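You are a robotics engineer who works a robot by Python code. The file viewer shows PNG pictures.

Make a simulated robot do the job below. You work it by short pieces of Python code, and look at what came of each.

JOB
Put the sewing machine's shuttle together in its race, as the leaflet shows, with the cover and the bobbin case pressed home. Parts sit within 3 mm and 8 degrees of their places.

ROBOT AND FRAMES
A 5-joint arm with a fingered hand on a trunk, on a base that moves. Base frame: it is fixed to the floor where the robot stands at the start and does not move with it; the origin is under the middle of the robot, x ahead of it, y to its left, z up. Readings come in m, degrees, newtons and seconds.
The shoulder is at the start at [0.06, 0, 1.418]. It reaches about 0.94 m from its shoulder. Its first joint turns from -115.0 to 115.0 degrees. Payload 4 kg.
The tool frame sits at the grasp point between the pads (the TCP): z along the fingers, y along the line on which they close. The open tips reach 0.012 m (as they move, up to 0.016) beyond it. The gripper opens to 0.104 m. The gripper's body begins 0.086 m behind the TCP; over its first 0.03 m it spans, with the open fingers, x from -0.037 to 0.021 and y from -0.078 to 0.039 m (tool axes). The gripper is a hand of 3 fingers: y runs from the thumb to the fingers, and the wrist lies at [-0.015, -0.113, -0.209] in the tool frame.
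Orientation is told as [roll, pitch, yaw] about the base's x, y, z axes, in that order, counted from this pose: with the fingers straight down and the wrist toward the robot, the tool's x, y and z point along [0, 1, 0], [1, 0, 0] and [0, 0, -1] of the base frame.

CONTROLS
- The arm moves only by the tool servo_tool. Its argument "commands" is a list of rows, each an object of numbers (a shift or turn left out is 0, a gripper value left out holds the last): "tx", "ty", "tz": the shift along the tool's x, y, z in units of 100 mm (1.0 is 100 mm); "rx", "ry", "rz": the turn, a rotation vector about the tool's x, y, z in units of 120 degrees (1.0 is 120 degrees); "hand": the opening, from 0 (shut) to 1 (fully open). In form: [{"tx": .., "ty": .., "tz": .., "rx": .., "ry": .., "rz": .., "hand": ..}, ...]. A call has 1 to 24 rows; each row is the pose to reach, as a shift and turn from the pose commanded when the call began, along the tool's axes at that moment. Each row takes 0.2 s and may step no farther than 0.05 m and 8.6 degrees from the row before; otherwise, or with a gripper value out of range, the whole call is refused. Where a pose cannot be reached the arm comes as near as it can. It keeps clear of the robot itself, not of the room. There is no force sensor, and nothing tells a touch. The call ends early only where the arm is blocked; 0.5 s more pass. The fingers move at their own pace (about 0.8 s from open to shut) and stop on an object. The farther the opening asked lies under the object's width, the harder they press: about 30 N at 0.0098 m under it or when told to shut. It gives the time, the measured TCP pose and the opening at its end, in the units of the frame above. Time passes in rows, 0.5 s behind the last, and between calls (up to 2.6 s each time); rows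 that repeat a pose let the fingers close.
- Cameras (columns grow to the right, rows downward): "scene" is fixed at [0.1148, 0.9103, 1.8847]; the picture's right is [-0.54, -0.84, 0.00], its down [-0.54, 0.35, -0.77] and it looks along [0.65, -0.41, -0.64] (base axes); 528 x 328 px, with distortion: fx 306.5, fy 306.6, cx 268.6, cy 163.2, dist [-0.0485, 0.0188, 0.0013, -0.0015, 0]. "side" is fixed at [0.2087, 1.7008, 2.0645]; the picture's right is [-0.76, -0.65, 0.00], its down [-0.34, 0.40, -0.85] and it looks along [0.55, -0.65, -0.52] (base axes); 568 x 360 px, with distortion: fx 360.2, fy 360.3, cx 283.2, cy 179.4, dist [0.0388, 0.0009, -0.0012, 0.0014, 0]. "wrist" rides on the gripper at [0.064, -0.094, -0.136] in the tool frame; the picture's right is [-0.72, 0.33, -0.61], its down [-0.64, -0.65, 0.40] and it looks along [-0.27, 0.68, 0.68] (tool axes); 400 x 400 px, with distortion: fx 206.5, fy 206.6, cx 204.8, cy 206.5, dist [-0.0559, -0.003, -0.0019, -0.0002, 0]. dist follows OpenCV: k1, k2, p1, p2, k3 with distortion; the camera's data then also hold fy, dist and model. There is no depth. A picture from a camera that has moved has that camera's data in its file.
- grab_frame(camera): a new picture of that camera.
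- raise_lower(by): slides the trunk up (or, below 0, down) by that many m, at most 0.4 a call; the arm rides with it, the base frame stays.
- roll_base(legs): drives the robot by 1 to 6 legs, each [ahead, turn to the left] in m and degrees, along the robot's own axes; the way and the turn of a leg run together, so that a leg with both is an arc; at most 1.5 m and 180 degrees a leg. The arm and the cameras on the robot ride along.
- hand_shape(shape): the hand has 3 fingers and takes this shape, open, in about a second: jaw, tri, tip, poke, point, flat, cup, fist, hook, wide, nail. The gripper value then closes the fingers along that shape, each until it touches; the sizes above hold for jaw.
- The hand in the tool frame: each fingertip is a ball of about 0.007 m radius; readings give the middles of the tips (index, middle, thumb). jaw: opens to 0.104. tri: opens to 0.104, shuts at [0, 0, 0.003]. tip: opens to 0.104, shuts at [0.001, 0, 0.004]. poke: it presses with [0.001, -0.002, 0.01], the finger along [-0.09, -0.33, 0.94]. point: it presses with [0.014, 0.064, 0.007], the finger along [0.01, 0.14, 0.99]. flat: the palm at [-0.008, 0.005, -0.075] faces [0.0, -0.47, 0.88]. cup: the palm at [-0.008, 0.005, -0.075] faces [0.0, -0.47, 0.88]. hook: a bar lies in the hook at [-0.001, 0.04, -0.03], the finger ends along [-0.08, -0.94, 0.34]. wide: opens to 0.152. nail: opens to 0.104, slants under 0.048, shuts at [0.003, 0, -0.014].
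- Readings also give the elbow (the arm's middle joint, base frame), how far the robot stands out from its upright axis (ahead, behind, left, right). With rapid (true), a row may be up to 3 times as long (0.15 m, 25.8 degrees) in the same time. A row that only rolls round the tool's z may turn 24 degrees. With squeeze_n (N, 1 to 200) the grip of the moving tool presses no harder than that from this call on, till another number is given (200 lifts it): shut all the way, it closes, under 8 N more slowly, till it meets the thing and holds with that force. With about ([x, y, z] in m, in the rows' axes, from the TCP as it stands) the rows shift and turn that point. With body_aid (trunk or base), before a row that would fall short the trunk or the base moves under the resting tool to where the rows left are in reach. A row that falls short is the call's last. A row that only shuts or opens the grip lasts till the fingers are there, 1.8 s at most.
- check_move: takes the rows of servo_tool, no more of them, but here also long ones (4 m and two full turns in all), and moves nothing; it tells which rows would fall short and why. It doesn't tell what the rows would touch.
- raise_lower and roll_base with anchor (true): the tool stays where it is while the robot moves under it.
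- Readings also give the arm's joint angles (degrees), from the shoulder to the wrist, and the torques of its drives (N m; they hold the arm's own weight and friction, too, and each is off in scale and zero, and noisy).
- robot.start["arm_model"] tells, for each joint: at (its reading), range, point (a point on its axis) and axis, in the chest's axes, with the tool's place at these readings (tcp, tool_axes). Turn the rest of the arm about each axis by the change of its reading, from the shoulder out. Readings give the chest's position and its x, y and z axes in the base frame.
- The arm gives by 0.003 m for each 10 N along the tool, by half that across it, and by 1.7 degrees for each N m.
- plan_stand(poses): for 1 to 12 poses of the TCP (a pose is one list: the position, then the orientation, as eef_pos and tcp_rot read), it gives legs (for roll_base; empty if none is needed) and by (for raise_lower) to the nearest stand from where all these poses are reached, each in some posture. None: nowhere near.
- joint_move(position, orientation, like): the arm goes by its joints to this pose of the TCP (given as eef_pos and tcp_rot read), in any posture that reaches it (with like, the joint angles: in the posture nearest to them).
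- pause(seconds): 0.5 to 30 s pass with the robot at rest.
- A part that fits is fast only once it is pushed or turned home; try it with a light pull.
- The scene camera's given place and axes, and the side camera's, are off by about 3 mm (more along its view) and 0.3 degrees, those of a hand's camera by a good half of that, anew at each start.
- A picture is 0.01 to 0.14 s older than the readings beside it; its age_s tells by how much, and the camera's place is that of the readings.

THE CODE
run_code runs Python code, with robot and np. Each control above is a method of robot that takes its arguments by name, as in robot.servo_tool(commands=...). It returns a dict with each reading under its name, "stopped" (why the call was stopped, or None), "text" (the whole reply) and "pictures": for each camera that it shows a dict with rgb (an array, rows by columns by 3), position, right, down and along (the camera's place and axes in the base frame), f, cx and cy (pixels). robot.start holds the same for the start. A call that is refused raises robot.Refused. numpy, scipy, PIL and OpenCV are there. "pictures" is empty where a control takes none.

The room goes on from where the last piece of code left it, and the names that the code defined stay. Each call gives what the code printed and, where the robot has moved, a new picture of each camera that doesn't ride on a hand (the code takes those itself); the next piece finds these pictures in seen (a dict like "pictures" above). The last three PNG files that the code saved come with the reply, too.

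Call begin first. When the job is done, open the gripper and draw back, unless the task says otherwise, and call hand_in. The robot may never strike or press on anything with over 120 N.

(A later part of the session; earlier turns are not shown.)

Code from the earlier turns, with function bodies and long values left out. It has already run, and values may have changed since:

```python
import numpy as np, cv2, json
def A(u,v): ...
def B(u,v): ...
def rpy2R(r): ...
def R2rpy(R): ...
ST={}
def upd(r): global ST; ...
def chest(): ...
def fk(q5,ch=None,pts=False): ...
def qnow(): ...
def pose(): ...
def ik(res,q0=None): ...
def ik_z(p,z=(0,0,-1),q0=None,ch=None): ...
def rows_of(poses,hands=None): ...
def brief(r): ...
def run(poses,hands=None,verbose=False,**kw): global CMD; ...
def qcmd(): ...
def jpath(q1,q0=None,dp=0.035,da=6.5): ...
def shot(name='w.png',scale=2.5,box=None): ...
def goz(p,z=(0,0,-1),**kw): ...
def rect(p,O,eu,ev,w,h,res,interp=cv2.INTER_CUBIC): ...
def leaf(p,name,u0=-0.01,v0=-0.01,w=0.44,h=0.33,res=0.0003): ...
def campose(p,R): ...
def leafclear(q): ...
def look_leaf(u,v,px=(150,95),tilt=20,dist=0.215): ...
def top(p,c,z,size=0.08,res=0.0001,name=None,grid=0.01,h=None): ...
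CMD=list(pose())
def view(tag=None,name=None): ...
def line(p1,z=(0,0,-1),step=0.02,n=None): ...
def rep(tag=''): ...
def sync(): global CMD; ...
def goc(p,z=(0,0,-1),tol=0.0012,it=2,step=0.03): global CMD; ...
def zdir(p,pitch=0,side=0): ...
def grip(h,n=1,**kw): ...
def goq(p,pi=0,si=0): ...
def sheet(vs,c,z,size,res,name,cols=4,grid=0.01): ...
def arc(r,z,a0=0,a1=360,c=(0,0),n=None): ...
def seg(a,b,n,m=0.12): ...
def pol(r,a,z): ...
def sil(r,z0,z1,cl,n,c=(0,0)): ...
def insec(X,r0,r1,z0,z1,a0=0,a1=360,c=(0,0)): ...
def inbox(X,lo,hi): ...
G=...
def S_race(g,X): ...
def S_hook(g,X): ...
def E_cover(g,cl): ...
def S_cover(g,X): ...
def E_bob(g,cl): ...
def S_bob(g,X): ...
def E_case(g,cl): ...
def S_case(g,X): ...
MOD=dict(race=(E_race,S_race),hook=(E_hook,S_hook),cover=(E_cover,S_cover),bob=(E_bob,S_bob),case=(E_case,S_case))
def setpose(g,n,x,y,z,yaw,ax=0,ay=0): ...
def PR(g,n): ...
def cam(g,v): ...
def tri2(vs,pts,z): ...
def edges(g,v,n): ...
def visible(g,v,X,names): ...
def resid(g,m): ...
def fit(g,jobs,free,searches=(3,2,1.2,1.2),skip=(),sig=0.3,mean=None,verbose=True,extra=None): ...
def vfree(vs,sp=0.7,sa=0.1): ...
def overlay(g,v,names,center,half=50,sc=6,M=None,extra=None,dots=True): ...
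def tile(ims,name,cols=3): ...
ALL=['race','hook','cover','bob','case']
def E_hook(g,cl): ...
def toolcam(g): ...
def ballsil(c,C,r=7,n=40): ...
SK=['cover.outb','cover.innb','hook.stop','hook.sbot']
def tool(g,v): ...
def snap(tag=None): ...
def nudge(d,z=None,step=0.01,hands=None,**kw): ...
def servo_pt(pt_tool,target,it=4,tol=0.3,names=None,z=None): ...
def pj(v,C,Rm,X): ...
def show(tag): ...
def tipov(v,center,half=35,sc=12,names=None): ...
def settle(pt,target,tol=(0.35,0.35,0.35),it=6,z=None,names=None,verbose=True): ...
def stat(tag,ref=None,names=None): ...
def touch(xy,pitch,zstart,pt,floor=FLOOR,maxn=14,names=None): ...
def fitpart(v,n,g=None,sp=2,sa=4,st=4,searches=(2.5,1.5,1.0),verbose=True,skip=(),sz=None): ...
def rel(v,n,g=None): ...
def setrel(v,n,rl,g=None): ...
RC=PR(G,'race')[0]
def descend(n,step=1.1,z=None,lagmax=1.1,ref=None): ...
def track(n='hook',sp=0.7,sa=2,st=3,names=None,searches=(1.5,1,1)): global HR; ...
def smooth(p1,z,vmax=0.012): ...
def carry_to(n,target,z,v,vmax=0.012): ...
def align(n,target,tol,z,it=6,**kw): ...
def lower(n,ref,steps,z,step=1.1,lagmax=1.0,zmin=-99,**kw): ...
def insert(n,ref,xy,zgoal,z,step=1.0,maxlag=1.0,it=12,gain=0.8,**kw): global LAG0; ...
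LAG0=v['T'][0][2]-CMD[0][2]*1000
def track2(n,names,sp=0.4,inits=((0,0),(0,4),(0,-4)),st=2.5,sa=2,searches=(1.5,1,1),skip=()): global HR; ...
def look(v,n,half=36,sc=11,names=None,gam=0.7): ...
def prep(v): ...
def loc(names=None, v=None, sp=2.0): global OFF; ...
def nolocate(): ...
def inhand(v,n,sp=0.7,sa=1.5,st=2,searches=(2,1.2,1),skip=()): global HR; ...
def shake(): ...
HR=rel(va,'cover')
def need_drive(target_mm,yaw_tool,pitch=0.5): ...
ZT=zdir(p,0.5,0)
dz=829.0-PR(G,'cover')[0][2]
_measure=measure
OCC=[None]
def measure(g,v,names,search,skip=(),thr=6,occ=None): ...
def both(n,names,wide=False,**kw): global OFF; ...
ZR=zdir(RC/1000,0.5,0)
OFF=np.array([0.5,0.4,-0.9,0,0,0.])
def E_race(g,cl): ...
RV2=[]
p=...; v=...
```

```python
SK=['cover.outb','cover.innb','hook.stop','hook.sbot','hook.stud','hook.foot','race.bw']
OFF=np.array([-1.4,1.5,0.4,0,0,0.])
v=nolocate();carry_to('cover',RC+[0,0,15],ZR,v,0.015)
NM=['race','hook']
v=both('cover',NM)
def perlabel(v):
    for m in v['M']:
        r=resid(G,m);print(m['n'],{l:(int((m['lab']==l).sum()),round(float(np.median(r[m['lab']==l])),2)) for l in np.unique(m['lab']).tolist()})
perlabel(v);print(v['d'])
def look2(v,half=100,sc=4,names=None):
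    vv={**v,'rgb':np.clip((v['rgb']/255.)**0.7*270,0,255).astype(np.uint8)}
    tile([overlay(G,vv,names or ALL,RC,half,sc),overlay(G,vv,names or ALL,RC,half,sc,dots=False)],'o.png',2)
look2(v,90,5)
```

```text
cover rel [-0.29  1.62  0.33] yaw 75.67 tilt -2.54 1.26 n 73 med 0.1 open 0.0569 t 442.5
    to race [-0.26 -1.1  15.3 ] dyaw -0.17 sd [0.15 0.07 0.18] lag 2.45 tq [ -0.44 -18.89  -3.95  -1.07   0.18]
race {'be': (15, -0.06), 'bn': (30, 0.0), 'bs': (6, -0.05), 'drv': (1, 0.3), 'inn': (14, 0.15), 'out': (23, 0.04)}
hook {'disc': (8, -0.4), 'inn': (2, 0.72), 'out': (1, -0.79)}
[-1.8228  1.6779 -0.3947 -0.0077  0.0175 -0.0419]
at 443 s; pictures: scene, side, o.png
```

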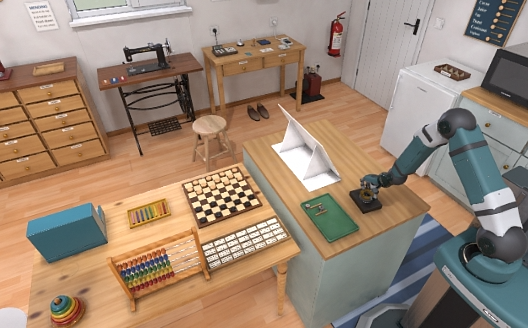

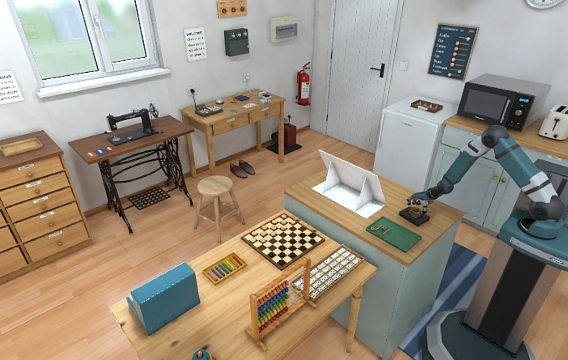

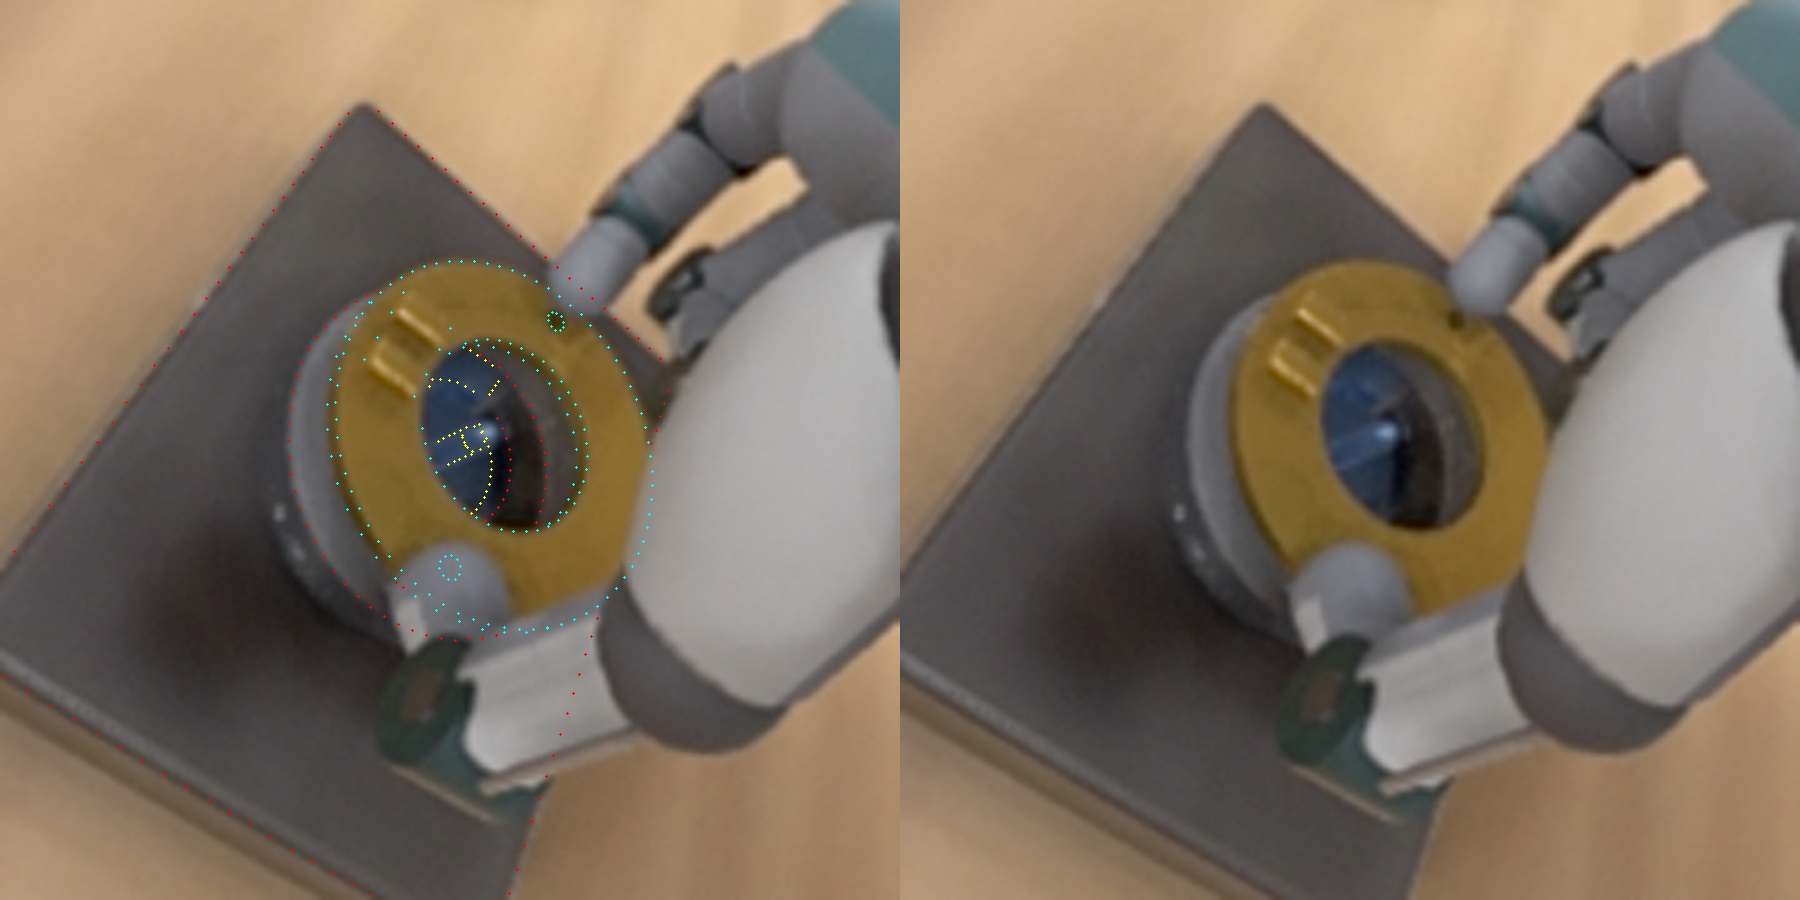

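```python
NM=['race']
def align2(n,target,tol,z,names,it=7,**kw):
    for i in range(it+1):
        v=both(n,names,**kw);e=np.array(target)-PR(G,n)[0]
        if np.all(np.abs(e)<tol) or i==it: return v
        if np.linalg.norm(e)<1.2:
            c=CMD[0].copy();q=qcmd();run([fk(ik_z(c+(0.7*e+d)/1000,z,q)[0]) for d in(np.array([0,0,2.]),np.zeros(3),np.zeros(3))])
        else: nudge(e,z,step=0.004)
v=align2('cover',RC+[0,0,9.6],(.35,.35,.7),ZR,NM,sp=0.4,sa=1)
LAG0=v['T'][0][2]-CMD[0][2]*1000
def insert2(n,xy,zgoal,z,names,step=1.2,maxlag=1.2,it=8,gain=0.6,v=None,**kw):
    for i in range(it):
        o=PR(G,n)[0]-RC;lag=v['T'][0][2]-CMD[0][2]*1000-LAG0
        if o[2]<zgoal or lag>maxlag: break
        nudge(np.r_[gain*(np.array(xy)-o[:2]),-step],z);v=both(n,names,**kw)
    return v
v=insert2('cover',(0,0),3.3,ZR,NM,v=v,it=6,sp=0.4,sa=1)
look2(v,60,7)
```

```text
cover rel [-0.33  1.66  0.39] yaw 75.76 tilt -2.49 1.14 n 73 med 0.1 open 0.0569 t 442.5
    to race [-0.27 -1.14 15.25] dyaw -0.08 sd [0.15 0.07 0.19] lag 2.46 tq [ -0.44 -18.89  -3.95  -1.07   0.18]
cover rel [-0.39  1.79  0.59] yaw 76.18 tilt -2.7 0.98 n 73 med 0.09 open 0.0569 t 443.5
    to race [0.36 1.04 9.01] dyaw 0.35 sd [0.19 0.09 0.2 ] lag 2.06 tq [ -0.58 -19.2   -3.71  -0.88   0.09]
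cover rel [-0.46  1.88  0.72] yaw 76.22 tilt -2.81 0.82 n 73 med 0.09 open 0.0569 t 444.3
    to race [ 0.39 -0.06  8.92] dyaw 0.38 sd [0.18 0.08 0.19] lag 1.51 tq [ -0.25 -19.75  -3.48  -1.     0.14]
cover rel [-0.5   1.94  0.81] yaw 76.22 tilt -2.85 0.79 n 73 med 0.1 open 0.0569 t 445.1
    to race [ 0.51 -0.39  9.42] dyaw 0.38 sd [0.18 0.08 0.19] lag 1.62 tq [  0.03 -19.19  -3.54  -1.03   0.07]
cover rel [-0.53  1.98  0.88] yaw 76.11 tilt -2.86 0.75 n 73 med 0.09 open 0.0569 t 445.9
    to race [-0.43 -0.07 10.02] dyaw 0.28 sd [0.19 0.08 0.2 ] lag 2.15 tq [ -0.04 -19.14  -3.56  -1.07   0.07]
cover rel [-0.55  2.03  0.93] yaw 76.19 tilt -2.91 0.74 n 73 med 0.1 open 0.0569 t 446.6
    to race [-0.04 -0.09  8.82] dyaw 0.35 sd [0.2  0.08 0.2 ] lag 1.31 tq [ -0.66 -19.81  -3.58  -1.01   0.08]
cover rel [-0.58  2.06  1.  ] yaw 76.32 tilt -2.87 0.67 n 73 med 0.09 open 0.0569 t 447.2
    to race [ 0.13 -0.34  9.27] dyaw 0.48 sd [0.19 0.08 0.19] lag 1.28 tq [ -0.32 -19.1   -4.09  -1.06   0.12]
cover rel [-0.58  2.1   1.03] yaw 76.46 tilt -2.99 0.6 n 73 med 0.06 open 0.0569 t 447.7
    to race [-0.23  0.66  7.88] dyaw 0.62 sd [0.23 0.09 0.21] lag -0.16 tq [ -0.4  -19.24  -4.07  -0.99   0.07]
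cover rel [-0.61  2.13  1.05] yaw 75.74 tilt -2.84 0.46 n 71 med 0.08 open 0.0569 t 448.2
    to race [-0.29 -0.09  7.49] dyaw -0.1 sd [0.22 0.09 0.19] lag 0.68 tq [ -0.34 -19.22  -3.61  -0.93   0.1 ]
cover rel [-0.57  2.12  1.05] yaw 76.46 tilt -2.93 0.64 n 71 med 0.09 open 0.0569 t 449.0
    to race [ 0.37 -0.33  5.47] dyaw 0.62 sd [0.21 0.09 0.19] lag -0.15 tq [ -0.22 -19.56  -3.6   -0.95   0.05]
cover rel [-0.66  2.07  0.94] yaw 76.68 tilt -2.54 0.59 n 68 med 0.06 open 0.0568 t 449.5
    to race [-0.03  0.39  4.41] dyaw 0.84 sd [0.23 0.1  0.2 ] lag -0.12 tq [ -0.48 -18.75  -3.12  -0.88   0.07]
cover rel [-1.12  1.65  0.99] yaw 77.07 tilt -0.8 -0.52 n 70 med 0.08 open 0.0564 t 450.0
    to race [-0.24 -0.09  3.42] dyaw 1.23 sd [0.25 0.1  0.2 ] lag 0.14 tq [  0.02 -18.48  -2.98  -0.75   0.08]
cover rel [-1.12  1.7   0.8 ] yaw 77.78 tilt -0.11 -0.44 n 70 med 0.07 open 0.0564 t 450.5
    to race [ 0.1  -0.2   3.33] dyaw 1.95 sd [0.25 0.1  0.2 ] lag 1.07 tq [  0.67 -17.47  -2.5   -0.23  -0.14]
at 451 s; pictures: scene, side, o.png
```

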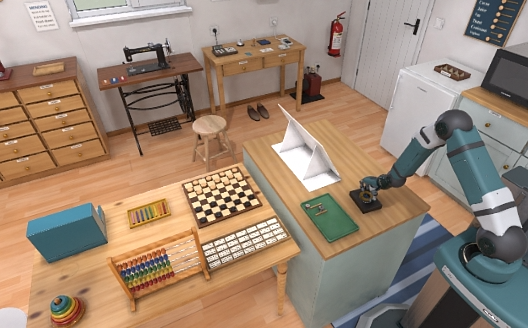

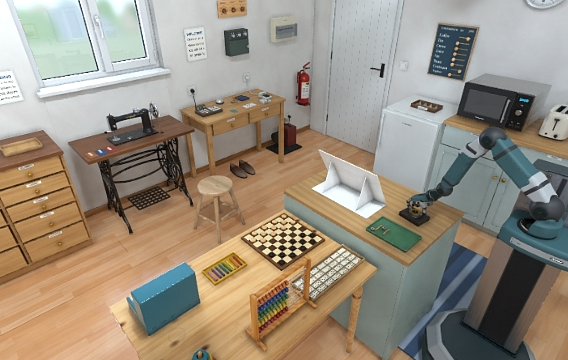

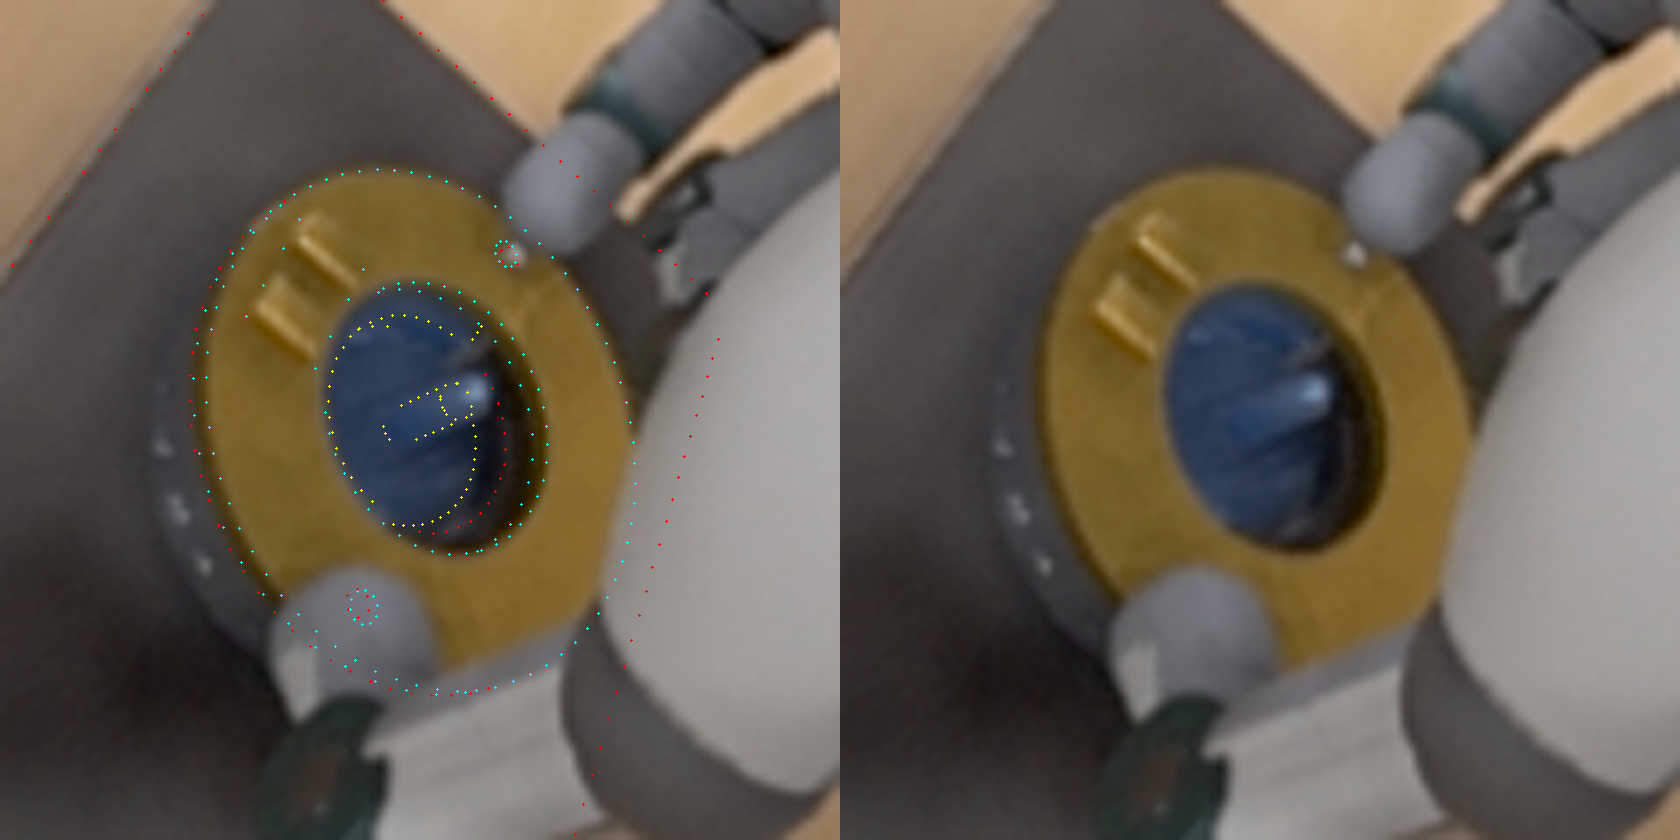

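```python
nudge([0,0,0.8],ZR)
grip(0.63,3,squeeze_n=10);nudge([0,0,35],ZR,step=0.008)
upd(robot.hand_shape(shape='tri'));grip(0.235,3)
def survey(names,poses,free,show=None,half=48,sc=6):
    vs=[];OCC[0]=names
    for d,pi,si in poses:
        goq(tuple((RC+d)/1000),pi,si);v=nolocate();vs.append(v)
        fit(G,[(v,['race'])],vfree([v],1.5,0.07),searches=(3,2,1.2),skip=SK+['race.inn','race.drv','race.out'],verbose=False)
    fr=dict(free);fr.update(vfree(vs,1.5,0.07))
    M,_=fit(G,[(v,names) for v in vs],fr,searches=(2,1.2,1,1),skip=SK+['race.inn','race.drv','race.out']);OCC[0]=None
    for v in vs: v['T']=tool(G,v)
    for n in names[1:]: print(n,'to race',np.round(PR(G,n)[0]-RC,2),'dyaw',round(G[n+'.a']-G['race.a'],2),'tilt',round(G[n+'.tx'],2),round(G[n+'.ty'],2))
    gam=lambda v:{**v,'rgb':np.clip((v['rgb']/255.)**0.8*265,0,255).astype(np.uint8)}
    tile([overlay(G,gam(v),names,RC,half,sc) for v in vs]+[overlay(G,gam(v),names,RC,half,sc,dots=False) for v in vs],'o.png',len(vs));return vs
def pfree(n,sp=1,sa=2,st=1.5): return {n+'.x':sp,n+'.y':sp,n+'.z':sp,n+'.a':sa,n+'.tx':st,n+'.ty':st}
SV=[((25,-55,40),0,0),((-75,-25,25),12,0),((-20,-45,35),0,-12)]
S1=survey(['race','cover'],SV,pfree('cover'))
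```

```text
n 600 med|r| 0.088
cover.x=699.73±0.12, cover.y=1.48±0.06, cover.z=861.77±0.15, cover.a=77.34±0.26, cover.tx=0.10±0.15, cover.ty=-0.44±0.14
cover to race [-0.39  0.18  3.95] dyaw 1.51 tilt 0.1 -0.44
at 463 s; pictures: scene, side, o.png
```

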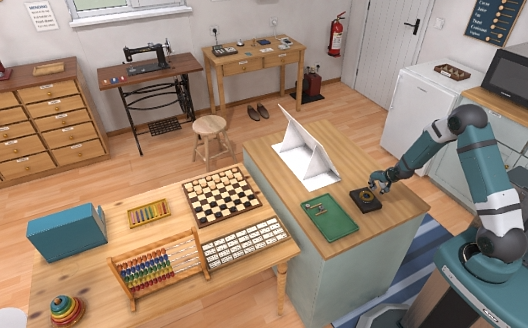

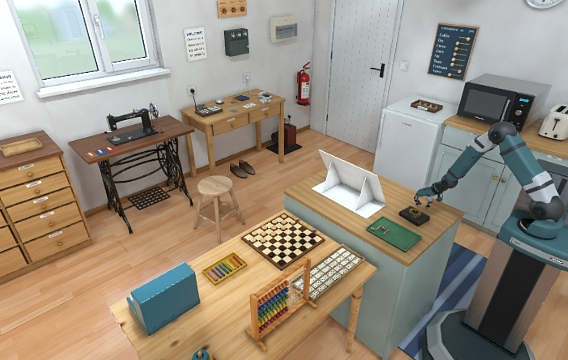

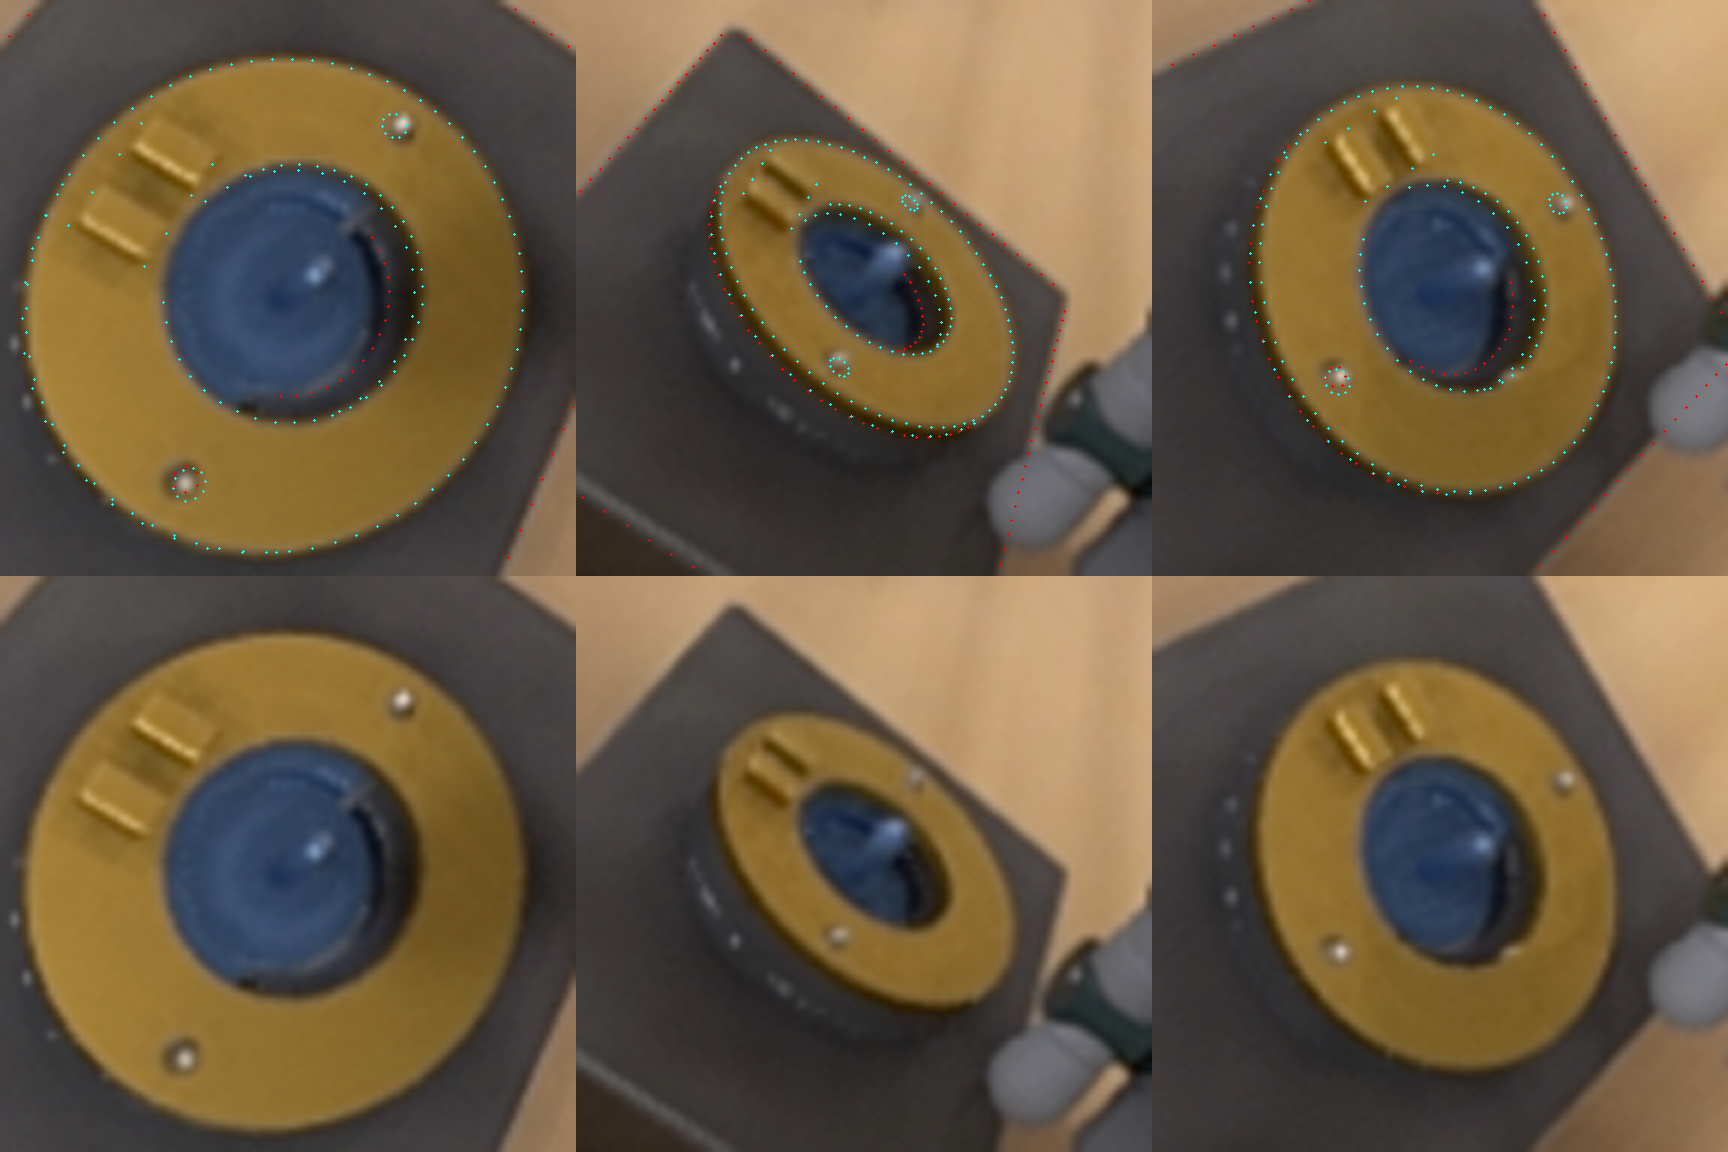

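```python
PIN=np.array([0,0.8,13.0]);ZR=zdir(RC/1000,0,0)
goq(tuple((RC+[0,0,35])/1000),0,0)
_loc2=loc
def locc(names=('race','cover')):
    OCC[0]=['race','cover']+[n for n in names if n not in('race','cover')];global SK
    sk0=SK;SK=SK+['race.inn','race.drv','race.out']
    try: v=_loc2(list(names))
    finally: SK=sk0;OCC[0]=None
    return v
for i in range(3):
    v=locc();p,R=v['T'];e=RC+[0,0,8]-(p+R@PIN);print(np.round(e,2))
    if np.abs(e).max()<0.7: break
    nudge(e,ZR)
base=v['tq'];LAG0=v['T'][0][2]-CMD[0][2]*1000
def press(steps,dz,n,z,maxlag=9.5):
    for i in range(steps):
        nudge([0,0,-dz],z);v=locc(('race',));p,R=v['T'];lag=p[2]-CMD[0][2]*1000-LAG0
        OCC[0]=['race','cover']+([n] if n!='cover' else []);g=dict(G);fit(g,[(v,[n])],{n+'.z':1},searches=(1.5,1),skip=SK,verbose=False);OCC[0]=None
        print('tips',np.round(p+R@PIN-RC,2),'lag',round(lag,2),'~N',round(lag/0.3),'dtq',np.round(v['tq']-base,2),n,'z',round(g[n+'.z']-RC[2],2),'open',ST['opening'],'pitch',round(R2rpy(R)[1],1))
        if lag>maxlag: break
    return v
v=press(10,2.0,'cover',ZR);print(v['ft']*1000)
look2(v,60,7)
```

```text
[  1.5   -4.07 -15.08]
[ 0.75  0.42 -0.09]
[-0.95 -0.35 -0.21]
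tips [-0.18 -0.31  5.5 ] lag -0.7 ~N -2 dtq [ 0.12 -0.26 -0.04 -0.19 -0.04] cover z 4.26 open 0.0265 pitch -0.2
tips [-0.68  0.47  3.93] lag -0.28 ~N -1 dtq [ 0.31 -0.41  0.77 -0.05 -0.05] cover z 4.27 open 0.0263 pitch -0.1
tips [-0.85  0.34  4.34] lag 2.13 ~N 7 dtq [ 0.04  2.79  1.32  0.69 -0.12] cover z 4.31 open 0.0242 pitch -0.1
tips [-0.48  0.47  4.42] lag 4.21 ~N 14 dtq [ 0.42  5.14  1.93  1.06 -0.23] cover z 4.24 open 0.0234 pitch -0.1
tips [-0.23  0.54  3.74] lag 5.53 ~N 18 dtq [-0.05  6.86  2.25  1.   -0.23] cover z 3.99 open 0.0261 pitch -0.0
tips [0.46 0.93 3.72] lag 7.52 ~N 25 dtq [ 0.07  9.43  3.08  1.55 -0.27] cover z 4.33 open 0.0243 pitch 0.3
tips [0.18 1.28 3.98] lag 9.78 ~N 33 dtq [ 0.03 13.36  3.84  1.94 -0.41] cover z 4.25 open 0.0233 pitch 0.3
[[  7.8  19.3   4.1]
 [ -8.6  18.6   3. ]
 [ -1.1 -20.2   3.3]]
at 471 s; pictures: scene, side, o.png
```

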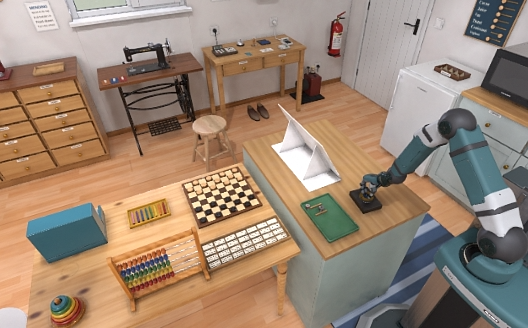

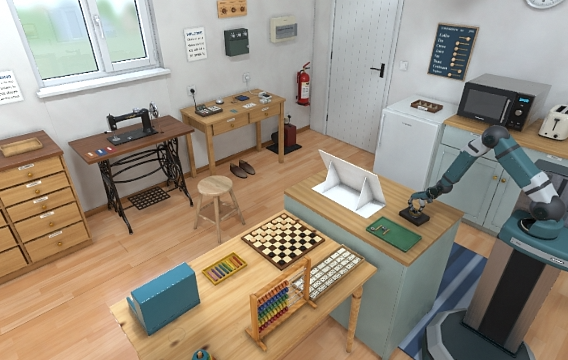

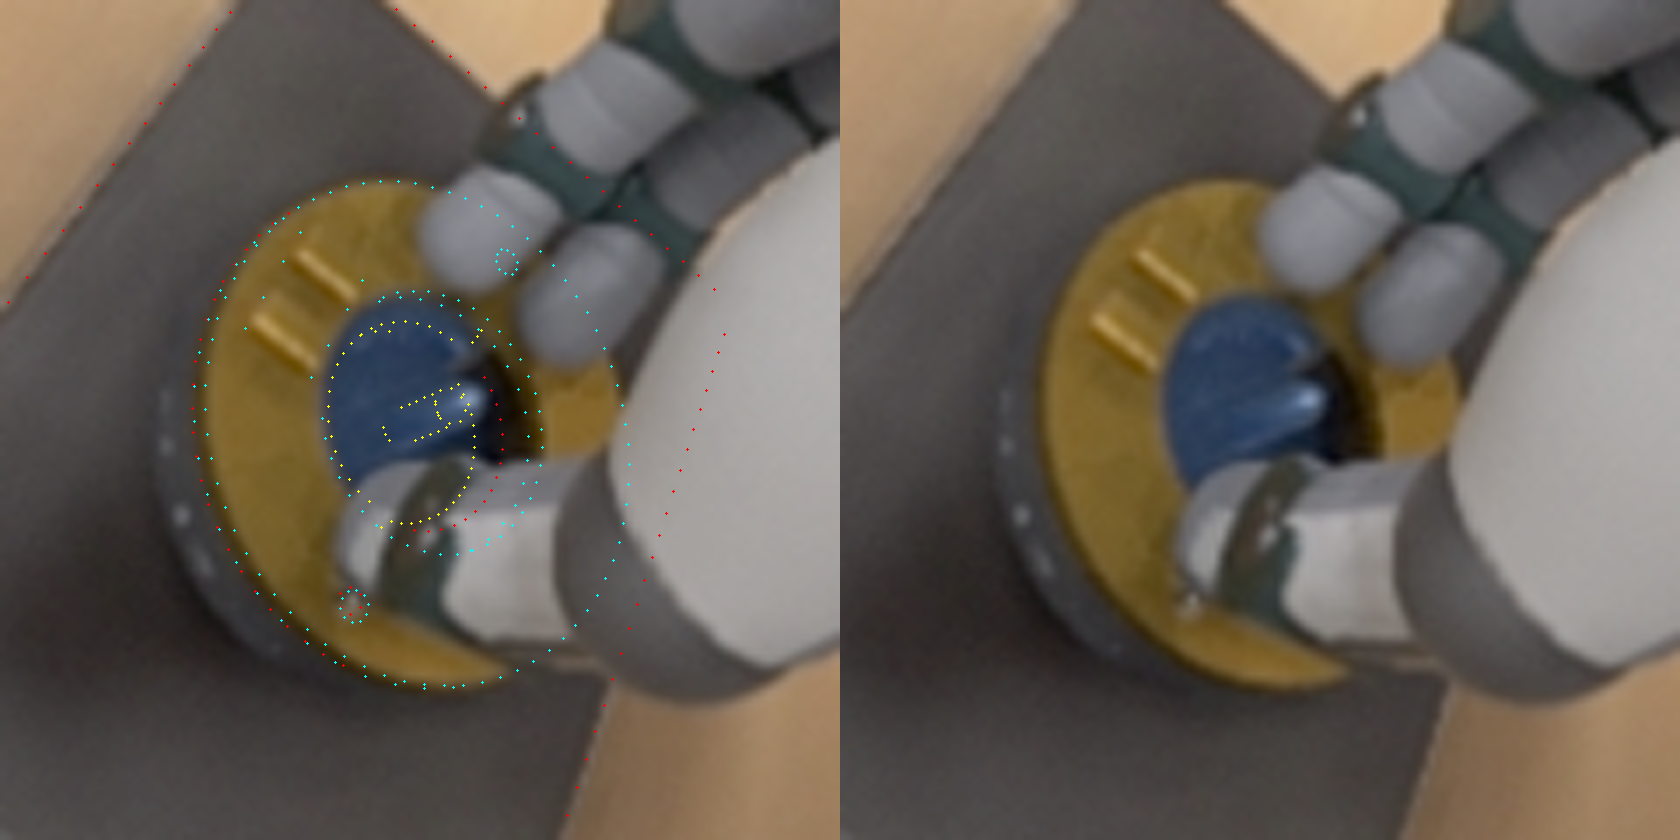

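```python
v=press(2,1.8,'cover',ZR,maxlag=12.5);upd(robot.pause(seconds=1))
nudge([0,0,20],ZR,step=0.004);nudge([0,0,20],ZR)
S2=survey(['race','cover'],SV,pfree('cover'))
```

```text
tips [0.67 0.97 3.79] lag 11.39 ~N 38 dtq [-0.64 14.1   5.01  2.51 -0.26] cover z 4.13 open 0.0258 pitch 0.1
tips [0.3  0.67 4.06] lag 13.45 ~N 45 dtq [-1.65 17.01  5.13  2.61 -0.27] cover z 4.12 open 0.0241 pitch 0.1
n 596 med|r| 0.095
cover.x=699.75±0.12, cover.y=1.50±0.06, cover.z=861.85±0.15, cover.a=77.84±0.24, cover.tx=0.07±0.15, cover.ty=-0.34±0.14
cover to race [-0.37  0.2   4.03] dyaw 2.0 tilt 0.07 -0.34
at 481 s; pictures: scene, side, o.png
```

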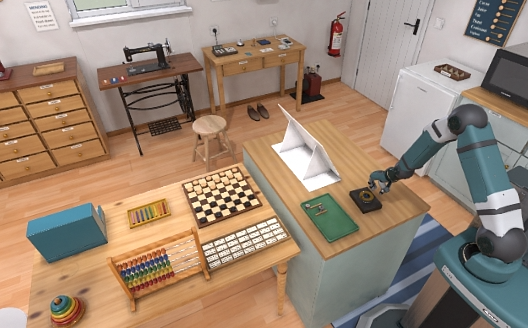

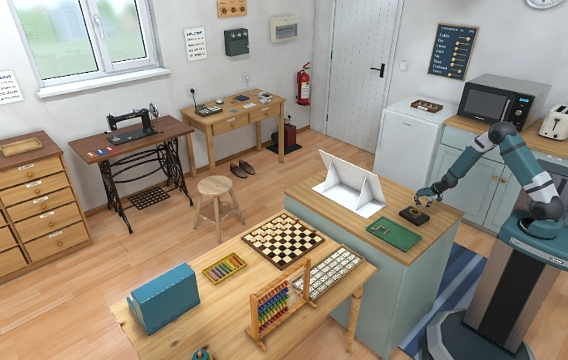

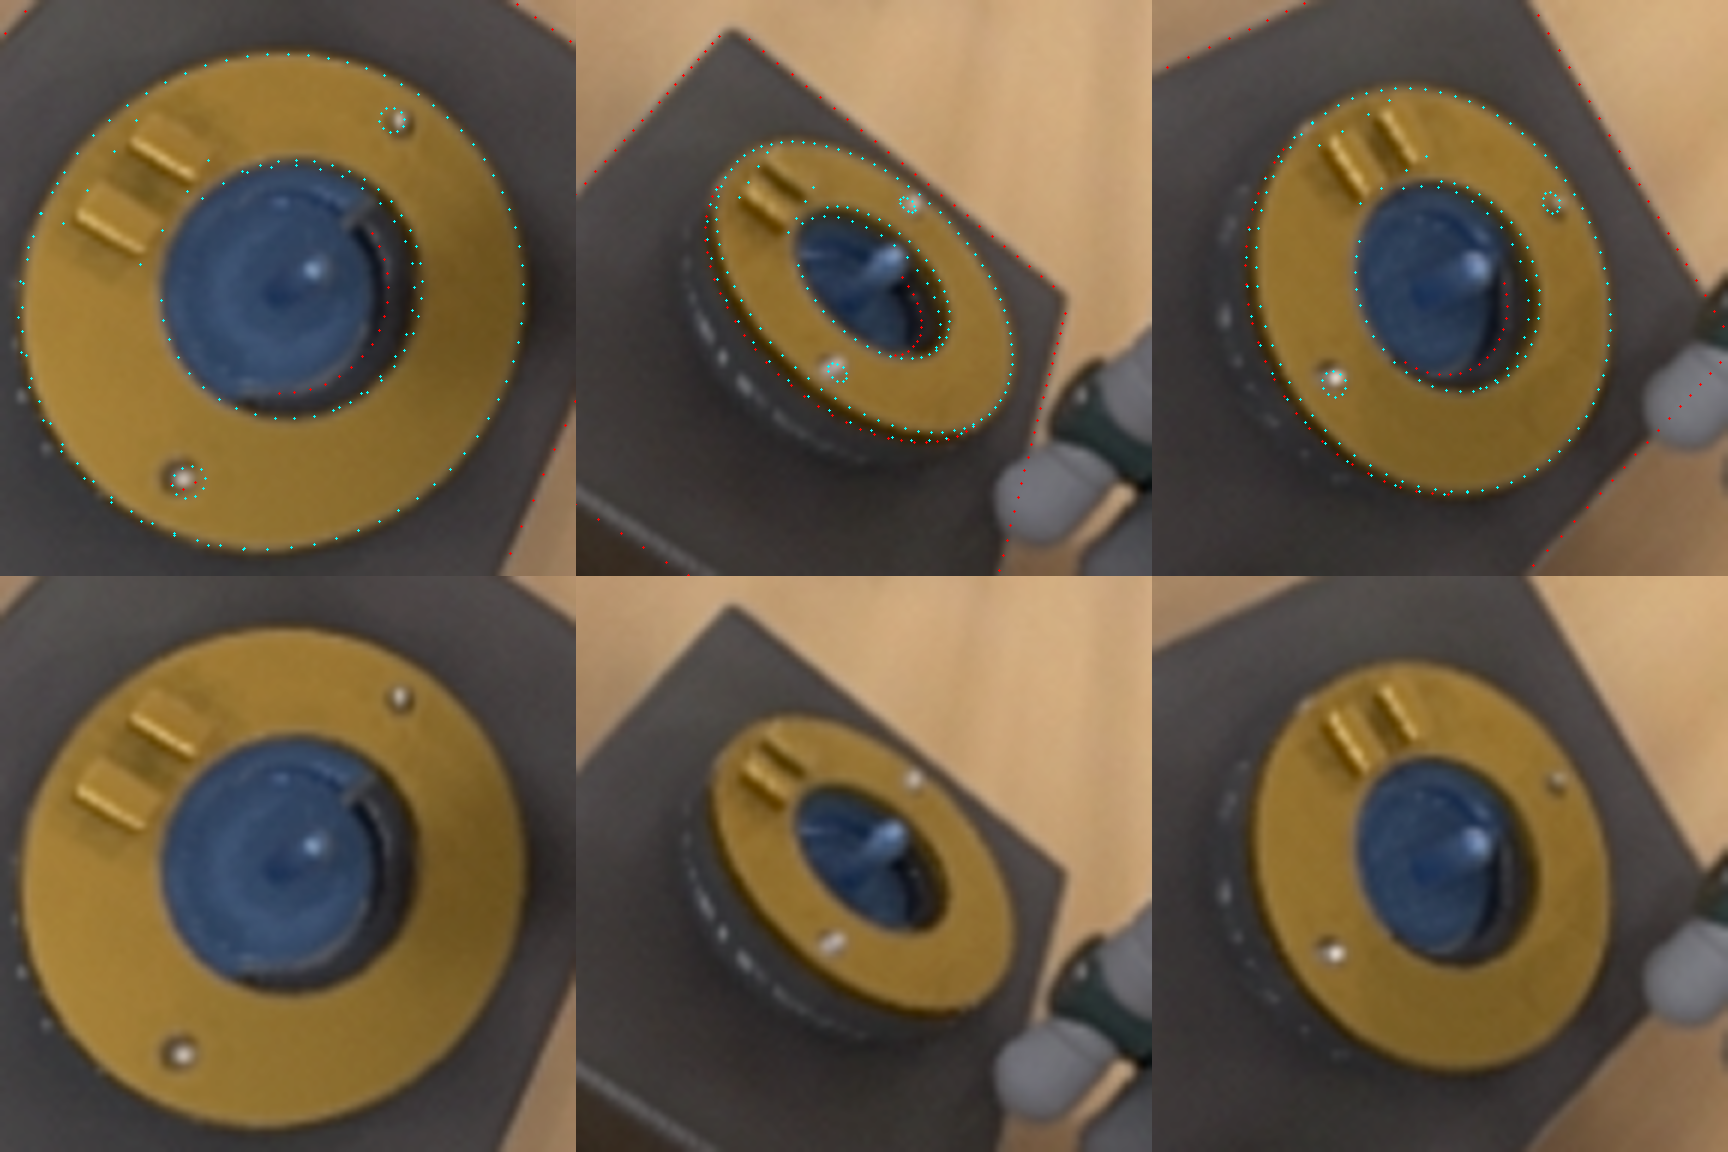

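```python
G.update({'cover.a':76.3,'cover.tx':0,'cover.ty':0});CVS=PR(G,'cover')[0].copy()
goq(tuple((RC+[0,0,35])/1000),0.5,0);ZR=zdir(RC/1000,0.5,0)
upd(robot.hand_shape(shape='nail'));grip(0.575,3,squeeze_n=10);upd(robot.pause(seconds=0.7))
PIN=np.array([-0.7,1.5,1.0])
for tz,tol in ((8,1.0),(0,0.45)):
    for i in range(5):
        v=locc();p,R=v['T'];e=CVS+[0,0,tz]-(p+R@PIN);print(np.round(e,2),v['tq'])
        if np.abs(e).max()<tol: break
        nudge(e,ZR,step=0.004)
grip(0.3,4,squeeze_n=8);v=locc();base=v['tq'];LAG0=v['T'][0][2]-CMD[0][2]*1000;print('gripped',np.round(rel(v,'cover')[0],2),ST['opening'],base)
ims=[overlay(G,v,['race','cover'],RC,55,5)]
for i in range(3):
    nudge([0,0,1.2],ZR);v=locc(('race',));g=dict(G);fit(g,[(v,['cover'])],{'cover.z':3},searches=(3,1.5,1),skip=SK,verbose=False)
    print('lag',round(v['T'][0][2]-CMD[0][2]*1000-LAG0,2),'dtq',np.round(v['tq']-base,2),'cover z',round(g['cover.z']-RC[2],2),'open',ST['opening'],'rel z',round(rel(v,'cover')[0][2],2))
    if g['cover.z']-CVS[2]>1: break
ims.append(overlay(G,v,['race','cover'],RC,55,5));tile(ims,'o.png',2)
```

```text
[  0.55  -2.77 -22.36] [ -0.23 -18.44  -3.56  -0.91   0.1 ]
[ 0.3  -0.57 -0.26] [ -0.17 -19.15  -3.6   -1.     0.05]
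[ 0.31 -0.57 -8.28] [ -0.17 -19.15  -3.6   -1.     0.05]
[-0.89  0.11 -0.13] [ -0.72 -19.14  -3.38  -0.95   0.06]
[-0.12  0.1   0.18] [ -0.47 -18.86  -3.59  -0.82   0.12]
gripped [-0.34  2.63  0.99] 0.0306 [ -0.33 -19.19  -3.55  -0.9    0.08]
lag -0.48 dtq [ 0.   -0.39  0.39 -0.01  0.05] cover z 3.97 open 0.0306 rel z 1.72
lag -0.77 dtq [-0.38 -0.04  0.16  0.19  0.02] cover z 4.05 open 0.0306 rel z 2.62
lag -0.55 dtq [ 0.35 -0.39 -0.16  0.08 -0.02] cover z 3.99 open 0.0306 rel z 4.05
at 493 s; pictures: scene, side, o.png
```

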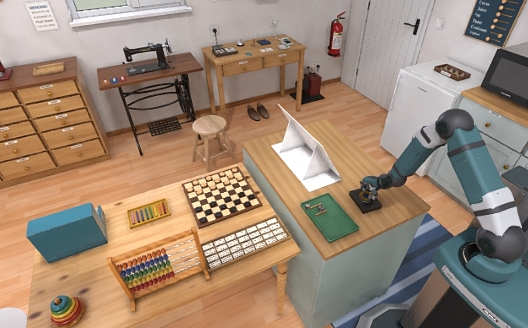

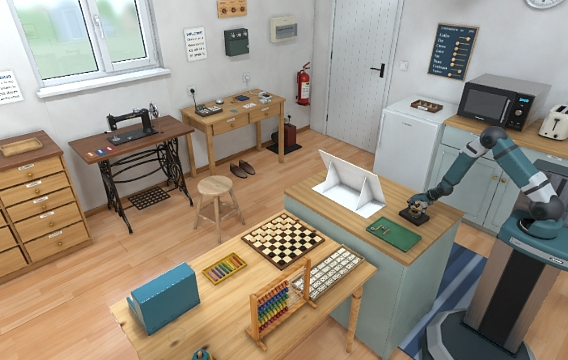

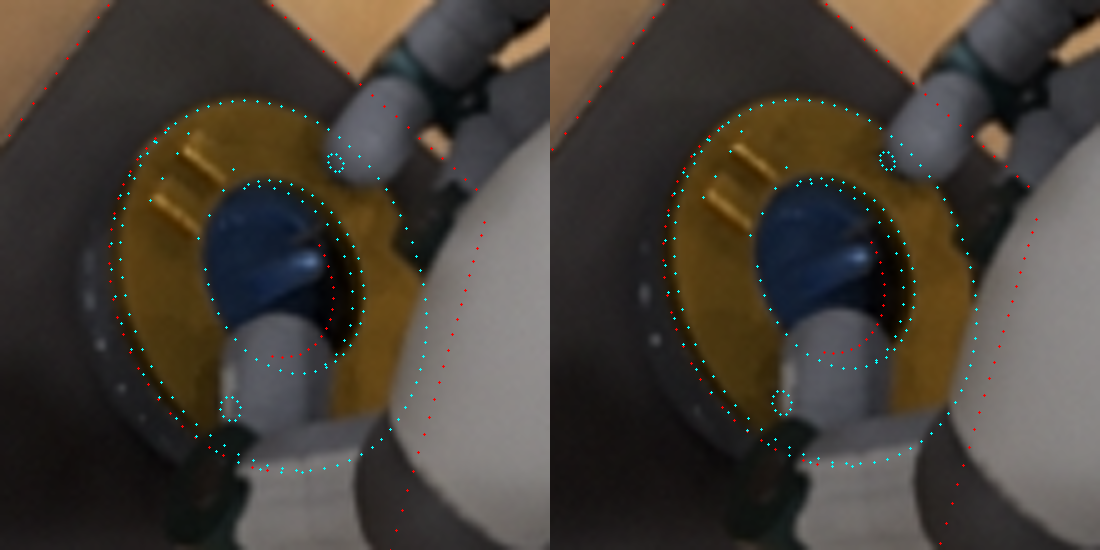

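```python
nudge([0,0,18],ZR);grip(0.56,3,squeeze_n=10);upd(robot.pause(seconds=0.7))
PIN=np.array([-0.7,1.4,-0.25])
for tz,tol in ((7,0.8),(0,0.4)):
    for i in range(6):
        v=locc();p,R=v['T'];e=CVS+[0,0,tz]-(p+R@PIN);print(np.round(e,2),v['tq'])
        if np.abs(e).max()<tol: break
        nudge(e,ZR,step=0.004)
grip(0.45,4,squeeze_n=8);v=locc();base=v['tq'];LAG0=v['T'][0][2]-CMD[0][2]*1000;print('gripped',np.round(rel(v,'cover')[0],2),ST['opening'],base)
ims=[overlay(G,v,['race','cover'],RC,55,5)]
if ST['opening']>0.052:
  for i in range(3):
    nudge([0,0,1.2],ZR);v=locc(('race',));g=dict(G);fit(g,[(v,['cover'])],{'cover.z':3},searches=(3,1.5,1),skip=SK,verbose=False)
    print('lag',round(v['T'][0][2]-CMD[0][2]*1000-LAG0,2),'dtq',np.round(v['tq']-base,2),'cover z',round(g['cover.z']-RC[2],2),'open',ST['opening'],'rel z',round(rel(v,'cover')[0][2],2),'view off',np.round(v['d'][:3],2))
    if g['cover.z']-CVS[2]>1 or ST['opening']<0.052: break
ims.append(overlay(G,v,['race','cover'],RC,55,5));tile(ims,'o.png',2)
```

```text
[  2.89   0.77 -15.89] [ -0.38 -18.8   -3.48  -0.94   0.05]
[ 0.3  -0.78 -0.19] [ -0.11 -19.35  -3.35  -0.92   0.04]
[ 0.33 -0.79 -7.24] [ -0.11 -19.35  -3.35  -0.92   0.04]
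[-1.15 -0.28 -0.33] [ -0.26 -18.43  -3.28  -0.82   0.03]
[-0.23 -0.48 -0.01] [ -0.83 -19.02  -3.1   -0.96   0.08]
[-0.   -0.01  0.18] [  0.12 -19.01  -3.04  -0.87   0.1 ]
gripped [-0.55  4.33 -0.94] 0.0529 [  0.03 -20.36  -5.8   -2.27   0.1 ]
lag -0.28 dtq [-0.59  1.08  2.55  1.35 -0.07] cover z 4.03 open 0.046 rel z -0.02 view off [-3.65  1.75  0.15]
at 502 s; pictures: scene, side, o.png
```

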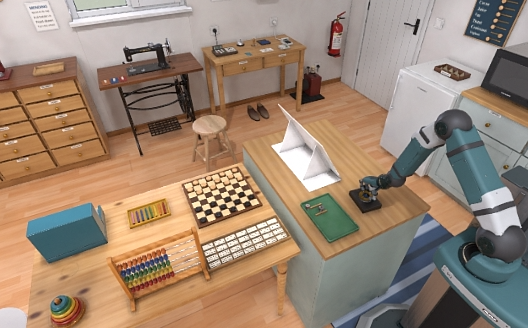

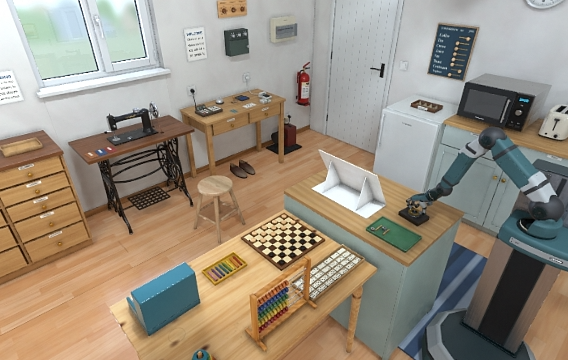

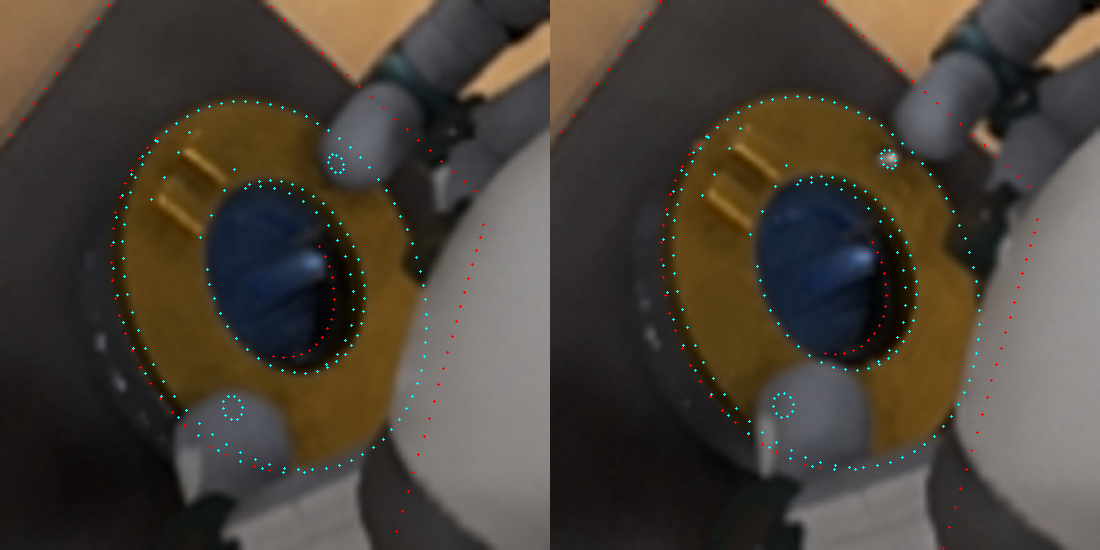

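```python
nudge([0,0,15],ZR);grip(0.58,3,squeeze_n=10);upd(robot.pause(seconds=0.7))
PIN=np.array([-0.7,1.4,-0.6])
for tz,tol in ((8,0.8),(0,0.6)):
    for i in range(6):
        v=locc();p,R=v['T'];e=CVS+[0,0,tz]-(p+R@PIN);print(np.round(e,2),v['tq'])
        if np.abs(e).max()<tol: break
        nudge(e,ZR,step=0.004)
nudge([0,0,-1.5],ZR);base=locc()['tq']
grip(0.50,6,squeeze_n=4);v=locc();LAG0=v['T'][0][2]-CMD[0][2]*1000;print('gripped',np.round(rel(v,'cover')[0],2),ST['opening'],np.round(v['tq']-base,2),(v['ft'][[0,2]]*1000).tolist())
ims=[overlay(G,v,['race','cover'],RC,55,4)]
for i in range(7):
    nudge([0,0,1.1],ZR);v=locc(('race',));g=dict(G);fit(g,[(v,['cover'])],{'cover.z':3},searches=(3,1.5,1),skip=SK,verbose=False)
    print('lag',round(v['T'][0][2]-CMD[0][2]*1000-LAG0,2),'dtq',np.round(v['tq']-base,2),'cover z',round(g['cover.z']-RC[2],2),'open',ST['opening'],'rel z',round(rel(v,'cover')[0][2],2),'view off',np.round(v['d'][:3],2),(v['ft'][[0,2]]*1000).round(1).tolist())
    ims.append(overlay(G,v,['race','cover'],RC,55,4))
    if g['cover.z']-CVS[2]>1 or ST['opening']<0.053: break
tile(ims,'o.png',4)
```

```text
[ 3.14  1.13 -7.99] [ -0.36 -18.91  -3.65  -0.9    0.07]
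[-1.23 -1.13 -0.3 ] [ -0.53 -18.93  -3.48  -1.01   0.09]
[ 0.94  0.05 -0.22] [ -0.26 -19.27  -3.54  -0.98   0.08]
[-0.29 -0.07 -0.08] [ -0.15 -19.49  -3.42  -0.91   0.05]
[-0.32 -0.04 -8.01] [ -0.15 -19.49  -3.42  -0.91   0.05]
[-0.19  0.7   0.24] [ -0.12 -18.48  -2.89  -0.69   0.07]
[-0.12  0.73  0.28] [ -0.52 -18.22  -3.09  -0.83   0.04]
[ 0.27 -0.23  0.34] [ -0.64 -18.42  -3.29  -0.91   0.1 ]
gripped [-1.52  1.14 -1.99] 0.0607 [-0.56  0.68 -0.19  0.05 -0.01] [[0.0, 35.9, -4.0], [0.5, -38.199999999999996, -6.1000000000000005]]
lag -0.37 dtq [-0.27  0.5   0.02  0.01  0.08] cover z 3.93 open 0.0607 rel z -1.27 view off [-4.1   1.67  0.74] [[0.0, 35.9, -4.0], [-0.3, -37.4, -5.6]]
lag -0.0 dtq [-0.13  0.18  0.25  0.03 -0.03] cover z 4.0 open 0.0601 rel z 0.2 view off [-4.3   2.07 -0.09] [[0.0, 35.9, -4.0], [0.3, -35.1, -6.5]]
lag -0.18 dtq [ 0.35  0.05  0.4  -0.09 -0.04] cover z 3.96 open 0.0594 rel z 1.12 view off [-4.29  1.62  0.03] [[0.5, 34.0, -4.9], [0.3, -35.2, -7.0]]
lag -0.51 dtq [ 0.5  -0.27 -0.18 -0.36 -0.03] cover z 4.0 open 0.0588 rel z 1.89 view off [-4.46  1.89  0.45] [[-0.3, 33.8, -5.1], [0.0, -34.2, -6.3]]
lag -0.04 dtq [ 0.32 -1.26 -0.63 -0.41  0.04] cover z 3.96 open 0.0588 rel z 3.46 view off [-4.34  2.    0.01] [[-0.3, 33.8, -5.1], [0.0, -34.2, -6.3]]
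lag 0.22 dtq [ 0.35 -0.24  0.23 -0.06 -0.04] cover z 4.03 open 0.0588 rel z 4.83 view off [-5.    2.71 -0.72] [[-0.3, 33.8, -5.1], [-0.3, -32.9, -6.4]]
lag -0.33 dtq [ 0.1  -0.38  0.   -0.15 -0.02] cover z 4.13 open 0.054 rel z 5.38 view off [-4.62  2.33 -0.2 ] [[0.3, 32.8, -8.7], [0.1, -32.6, -10.9]]
at 517 s; pictures: scene, side, o.png
```

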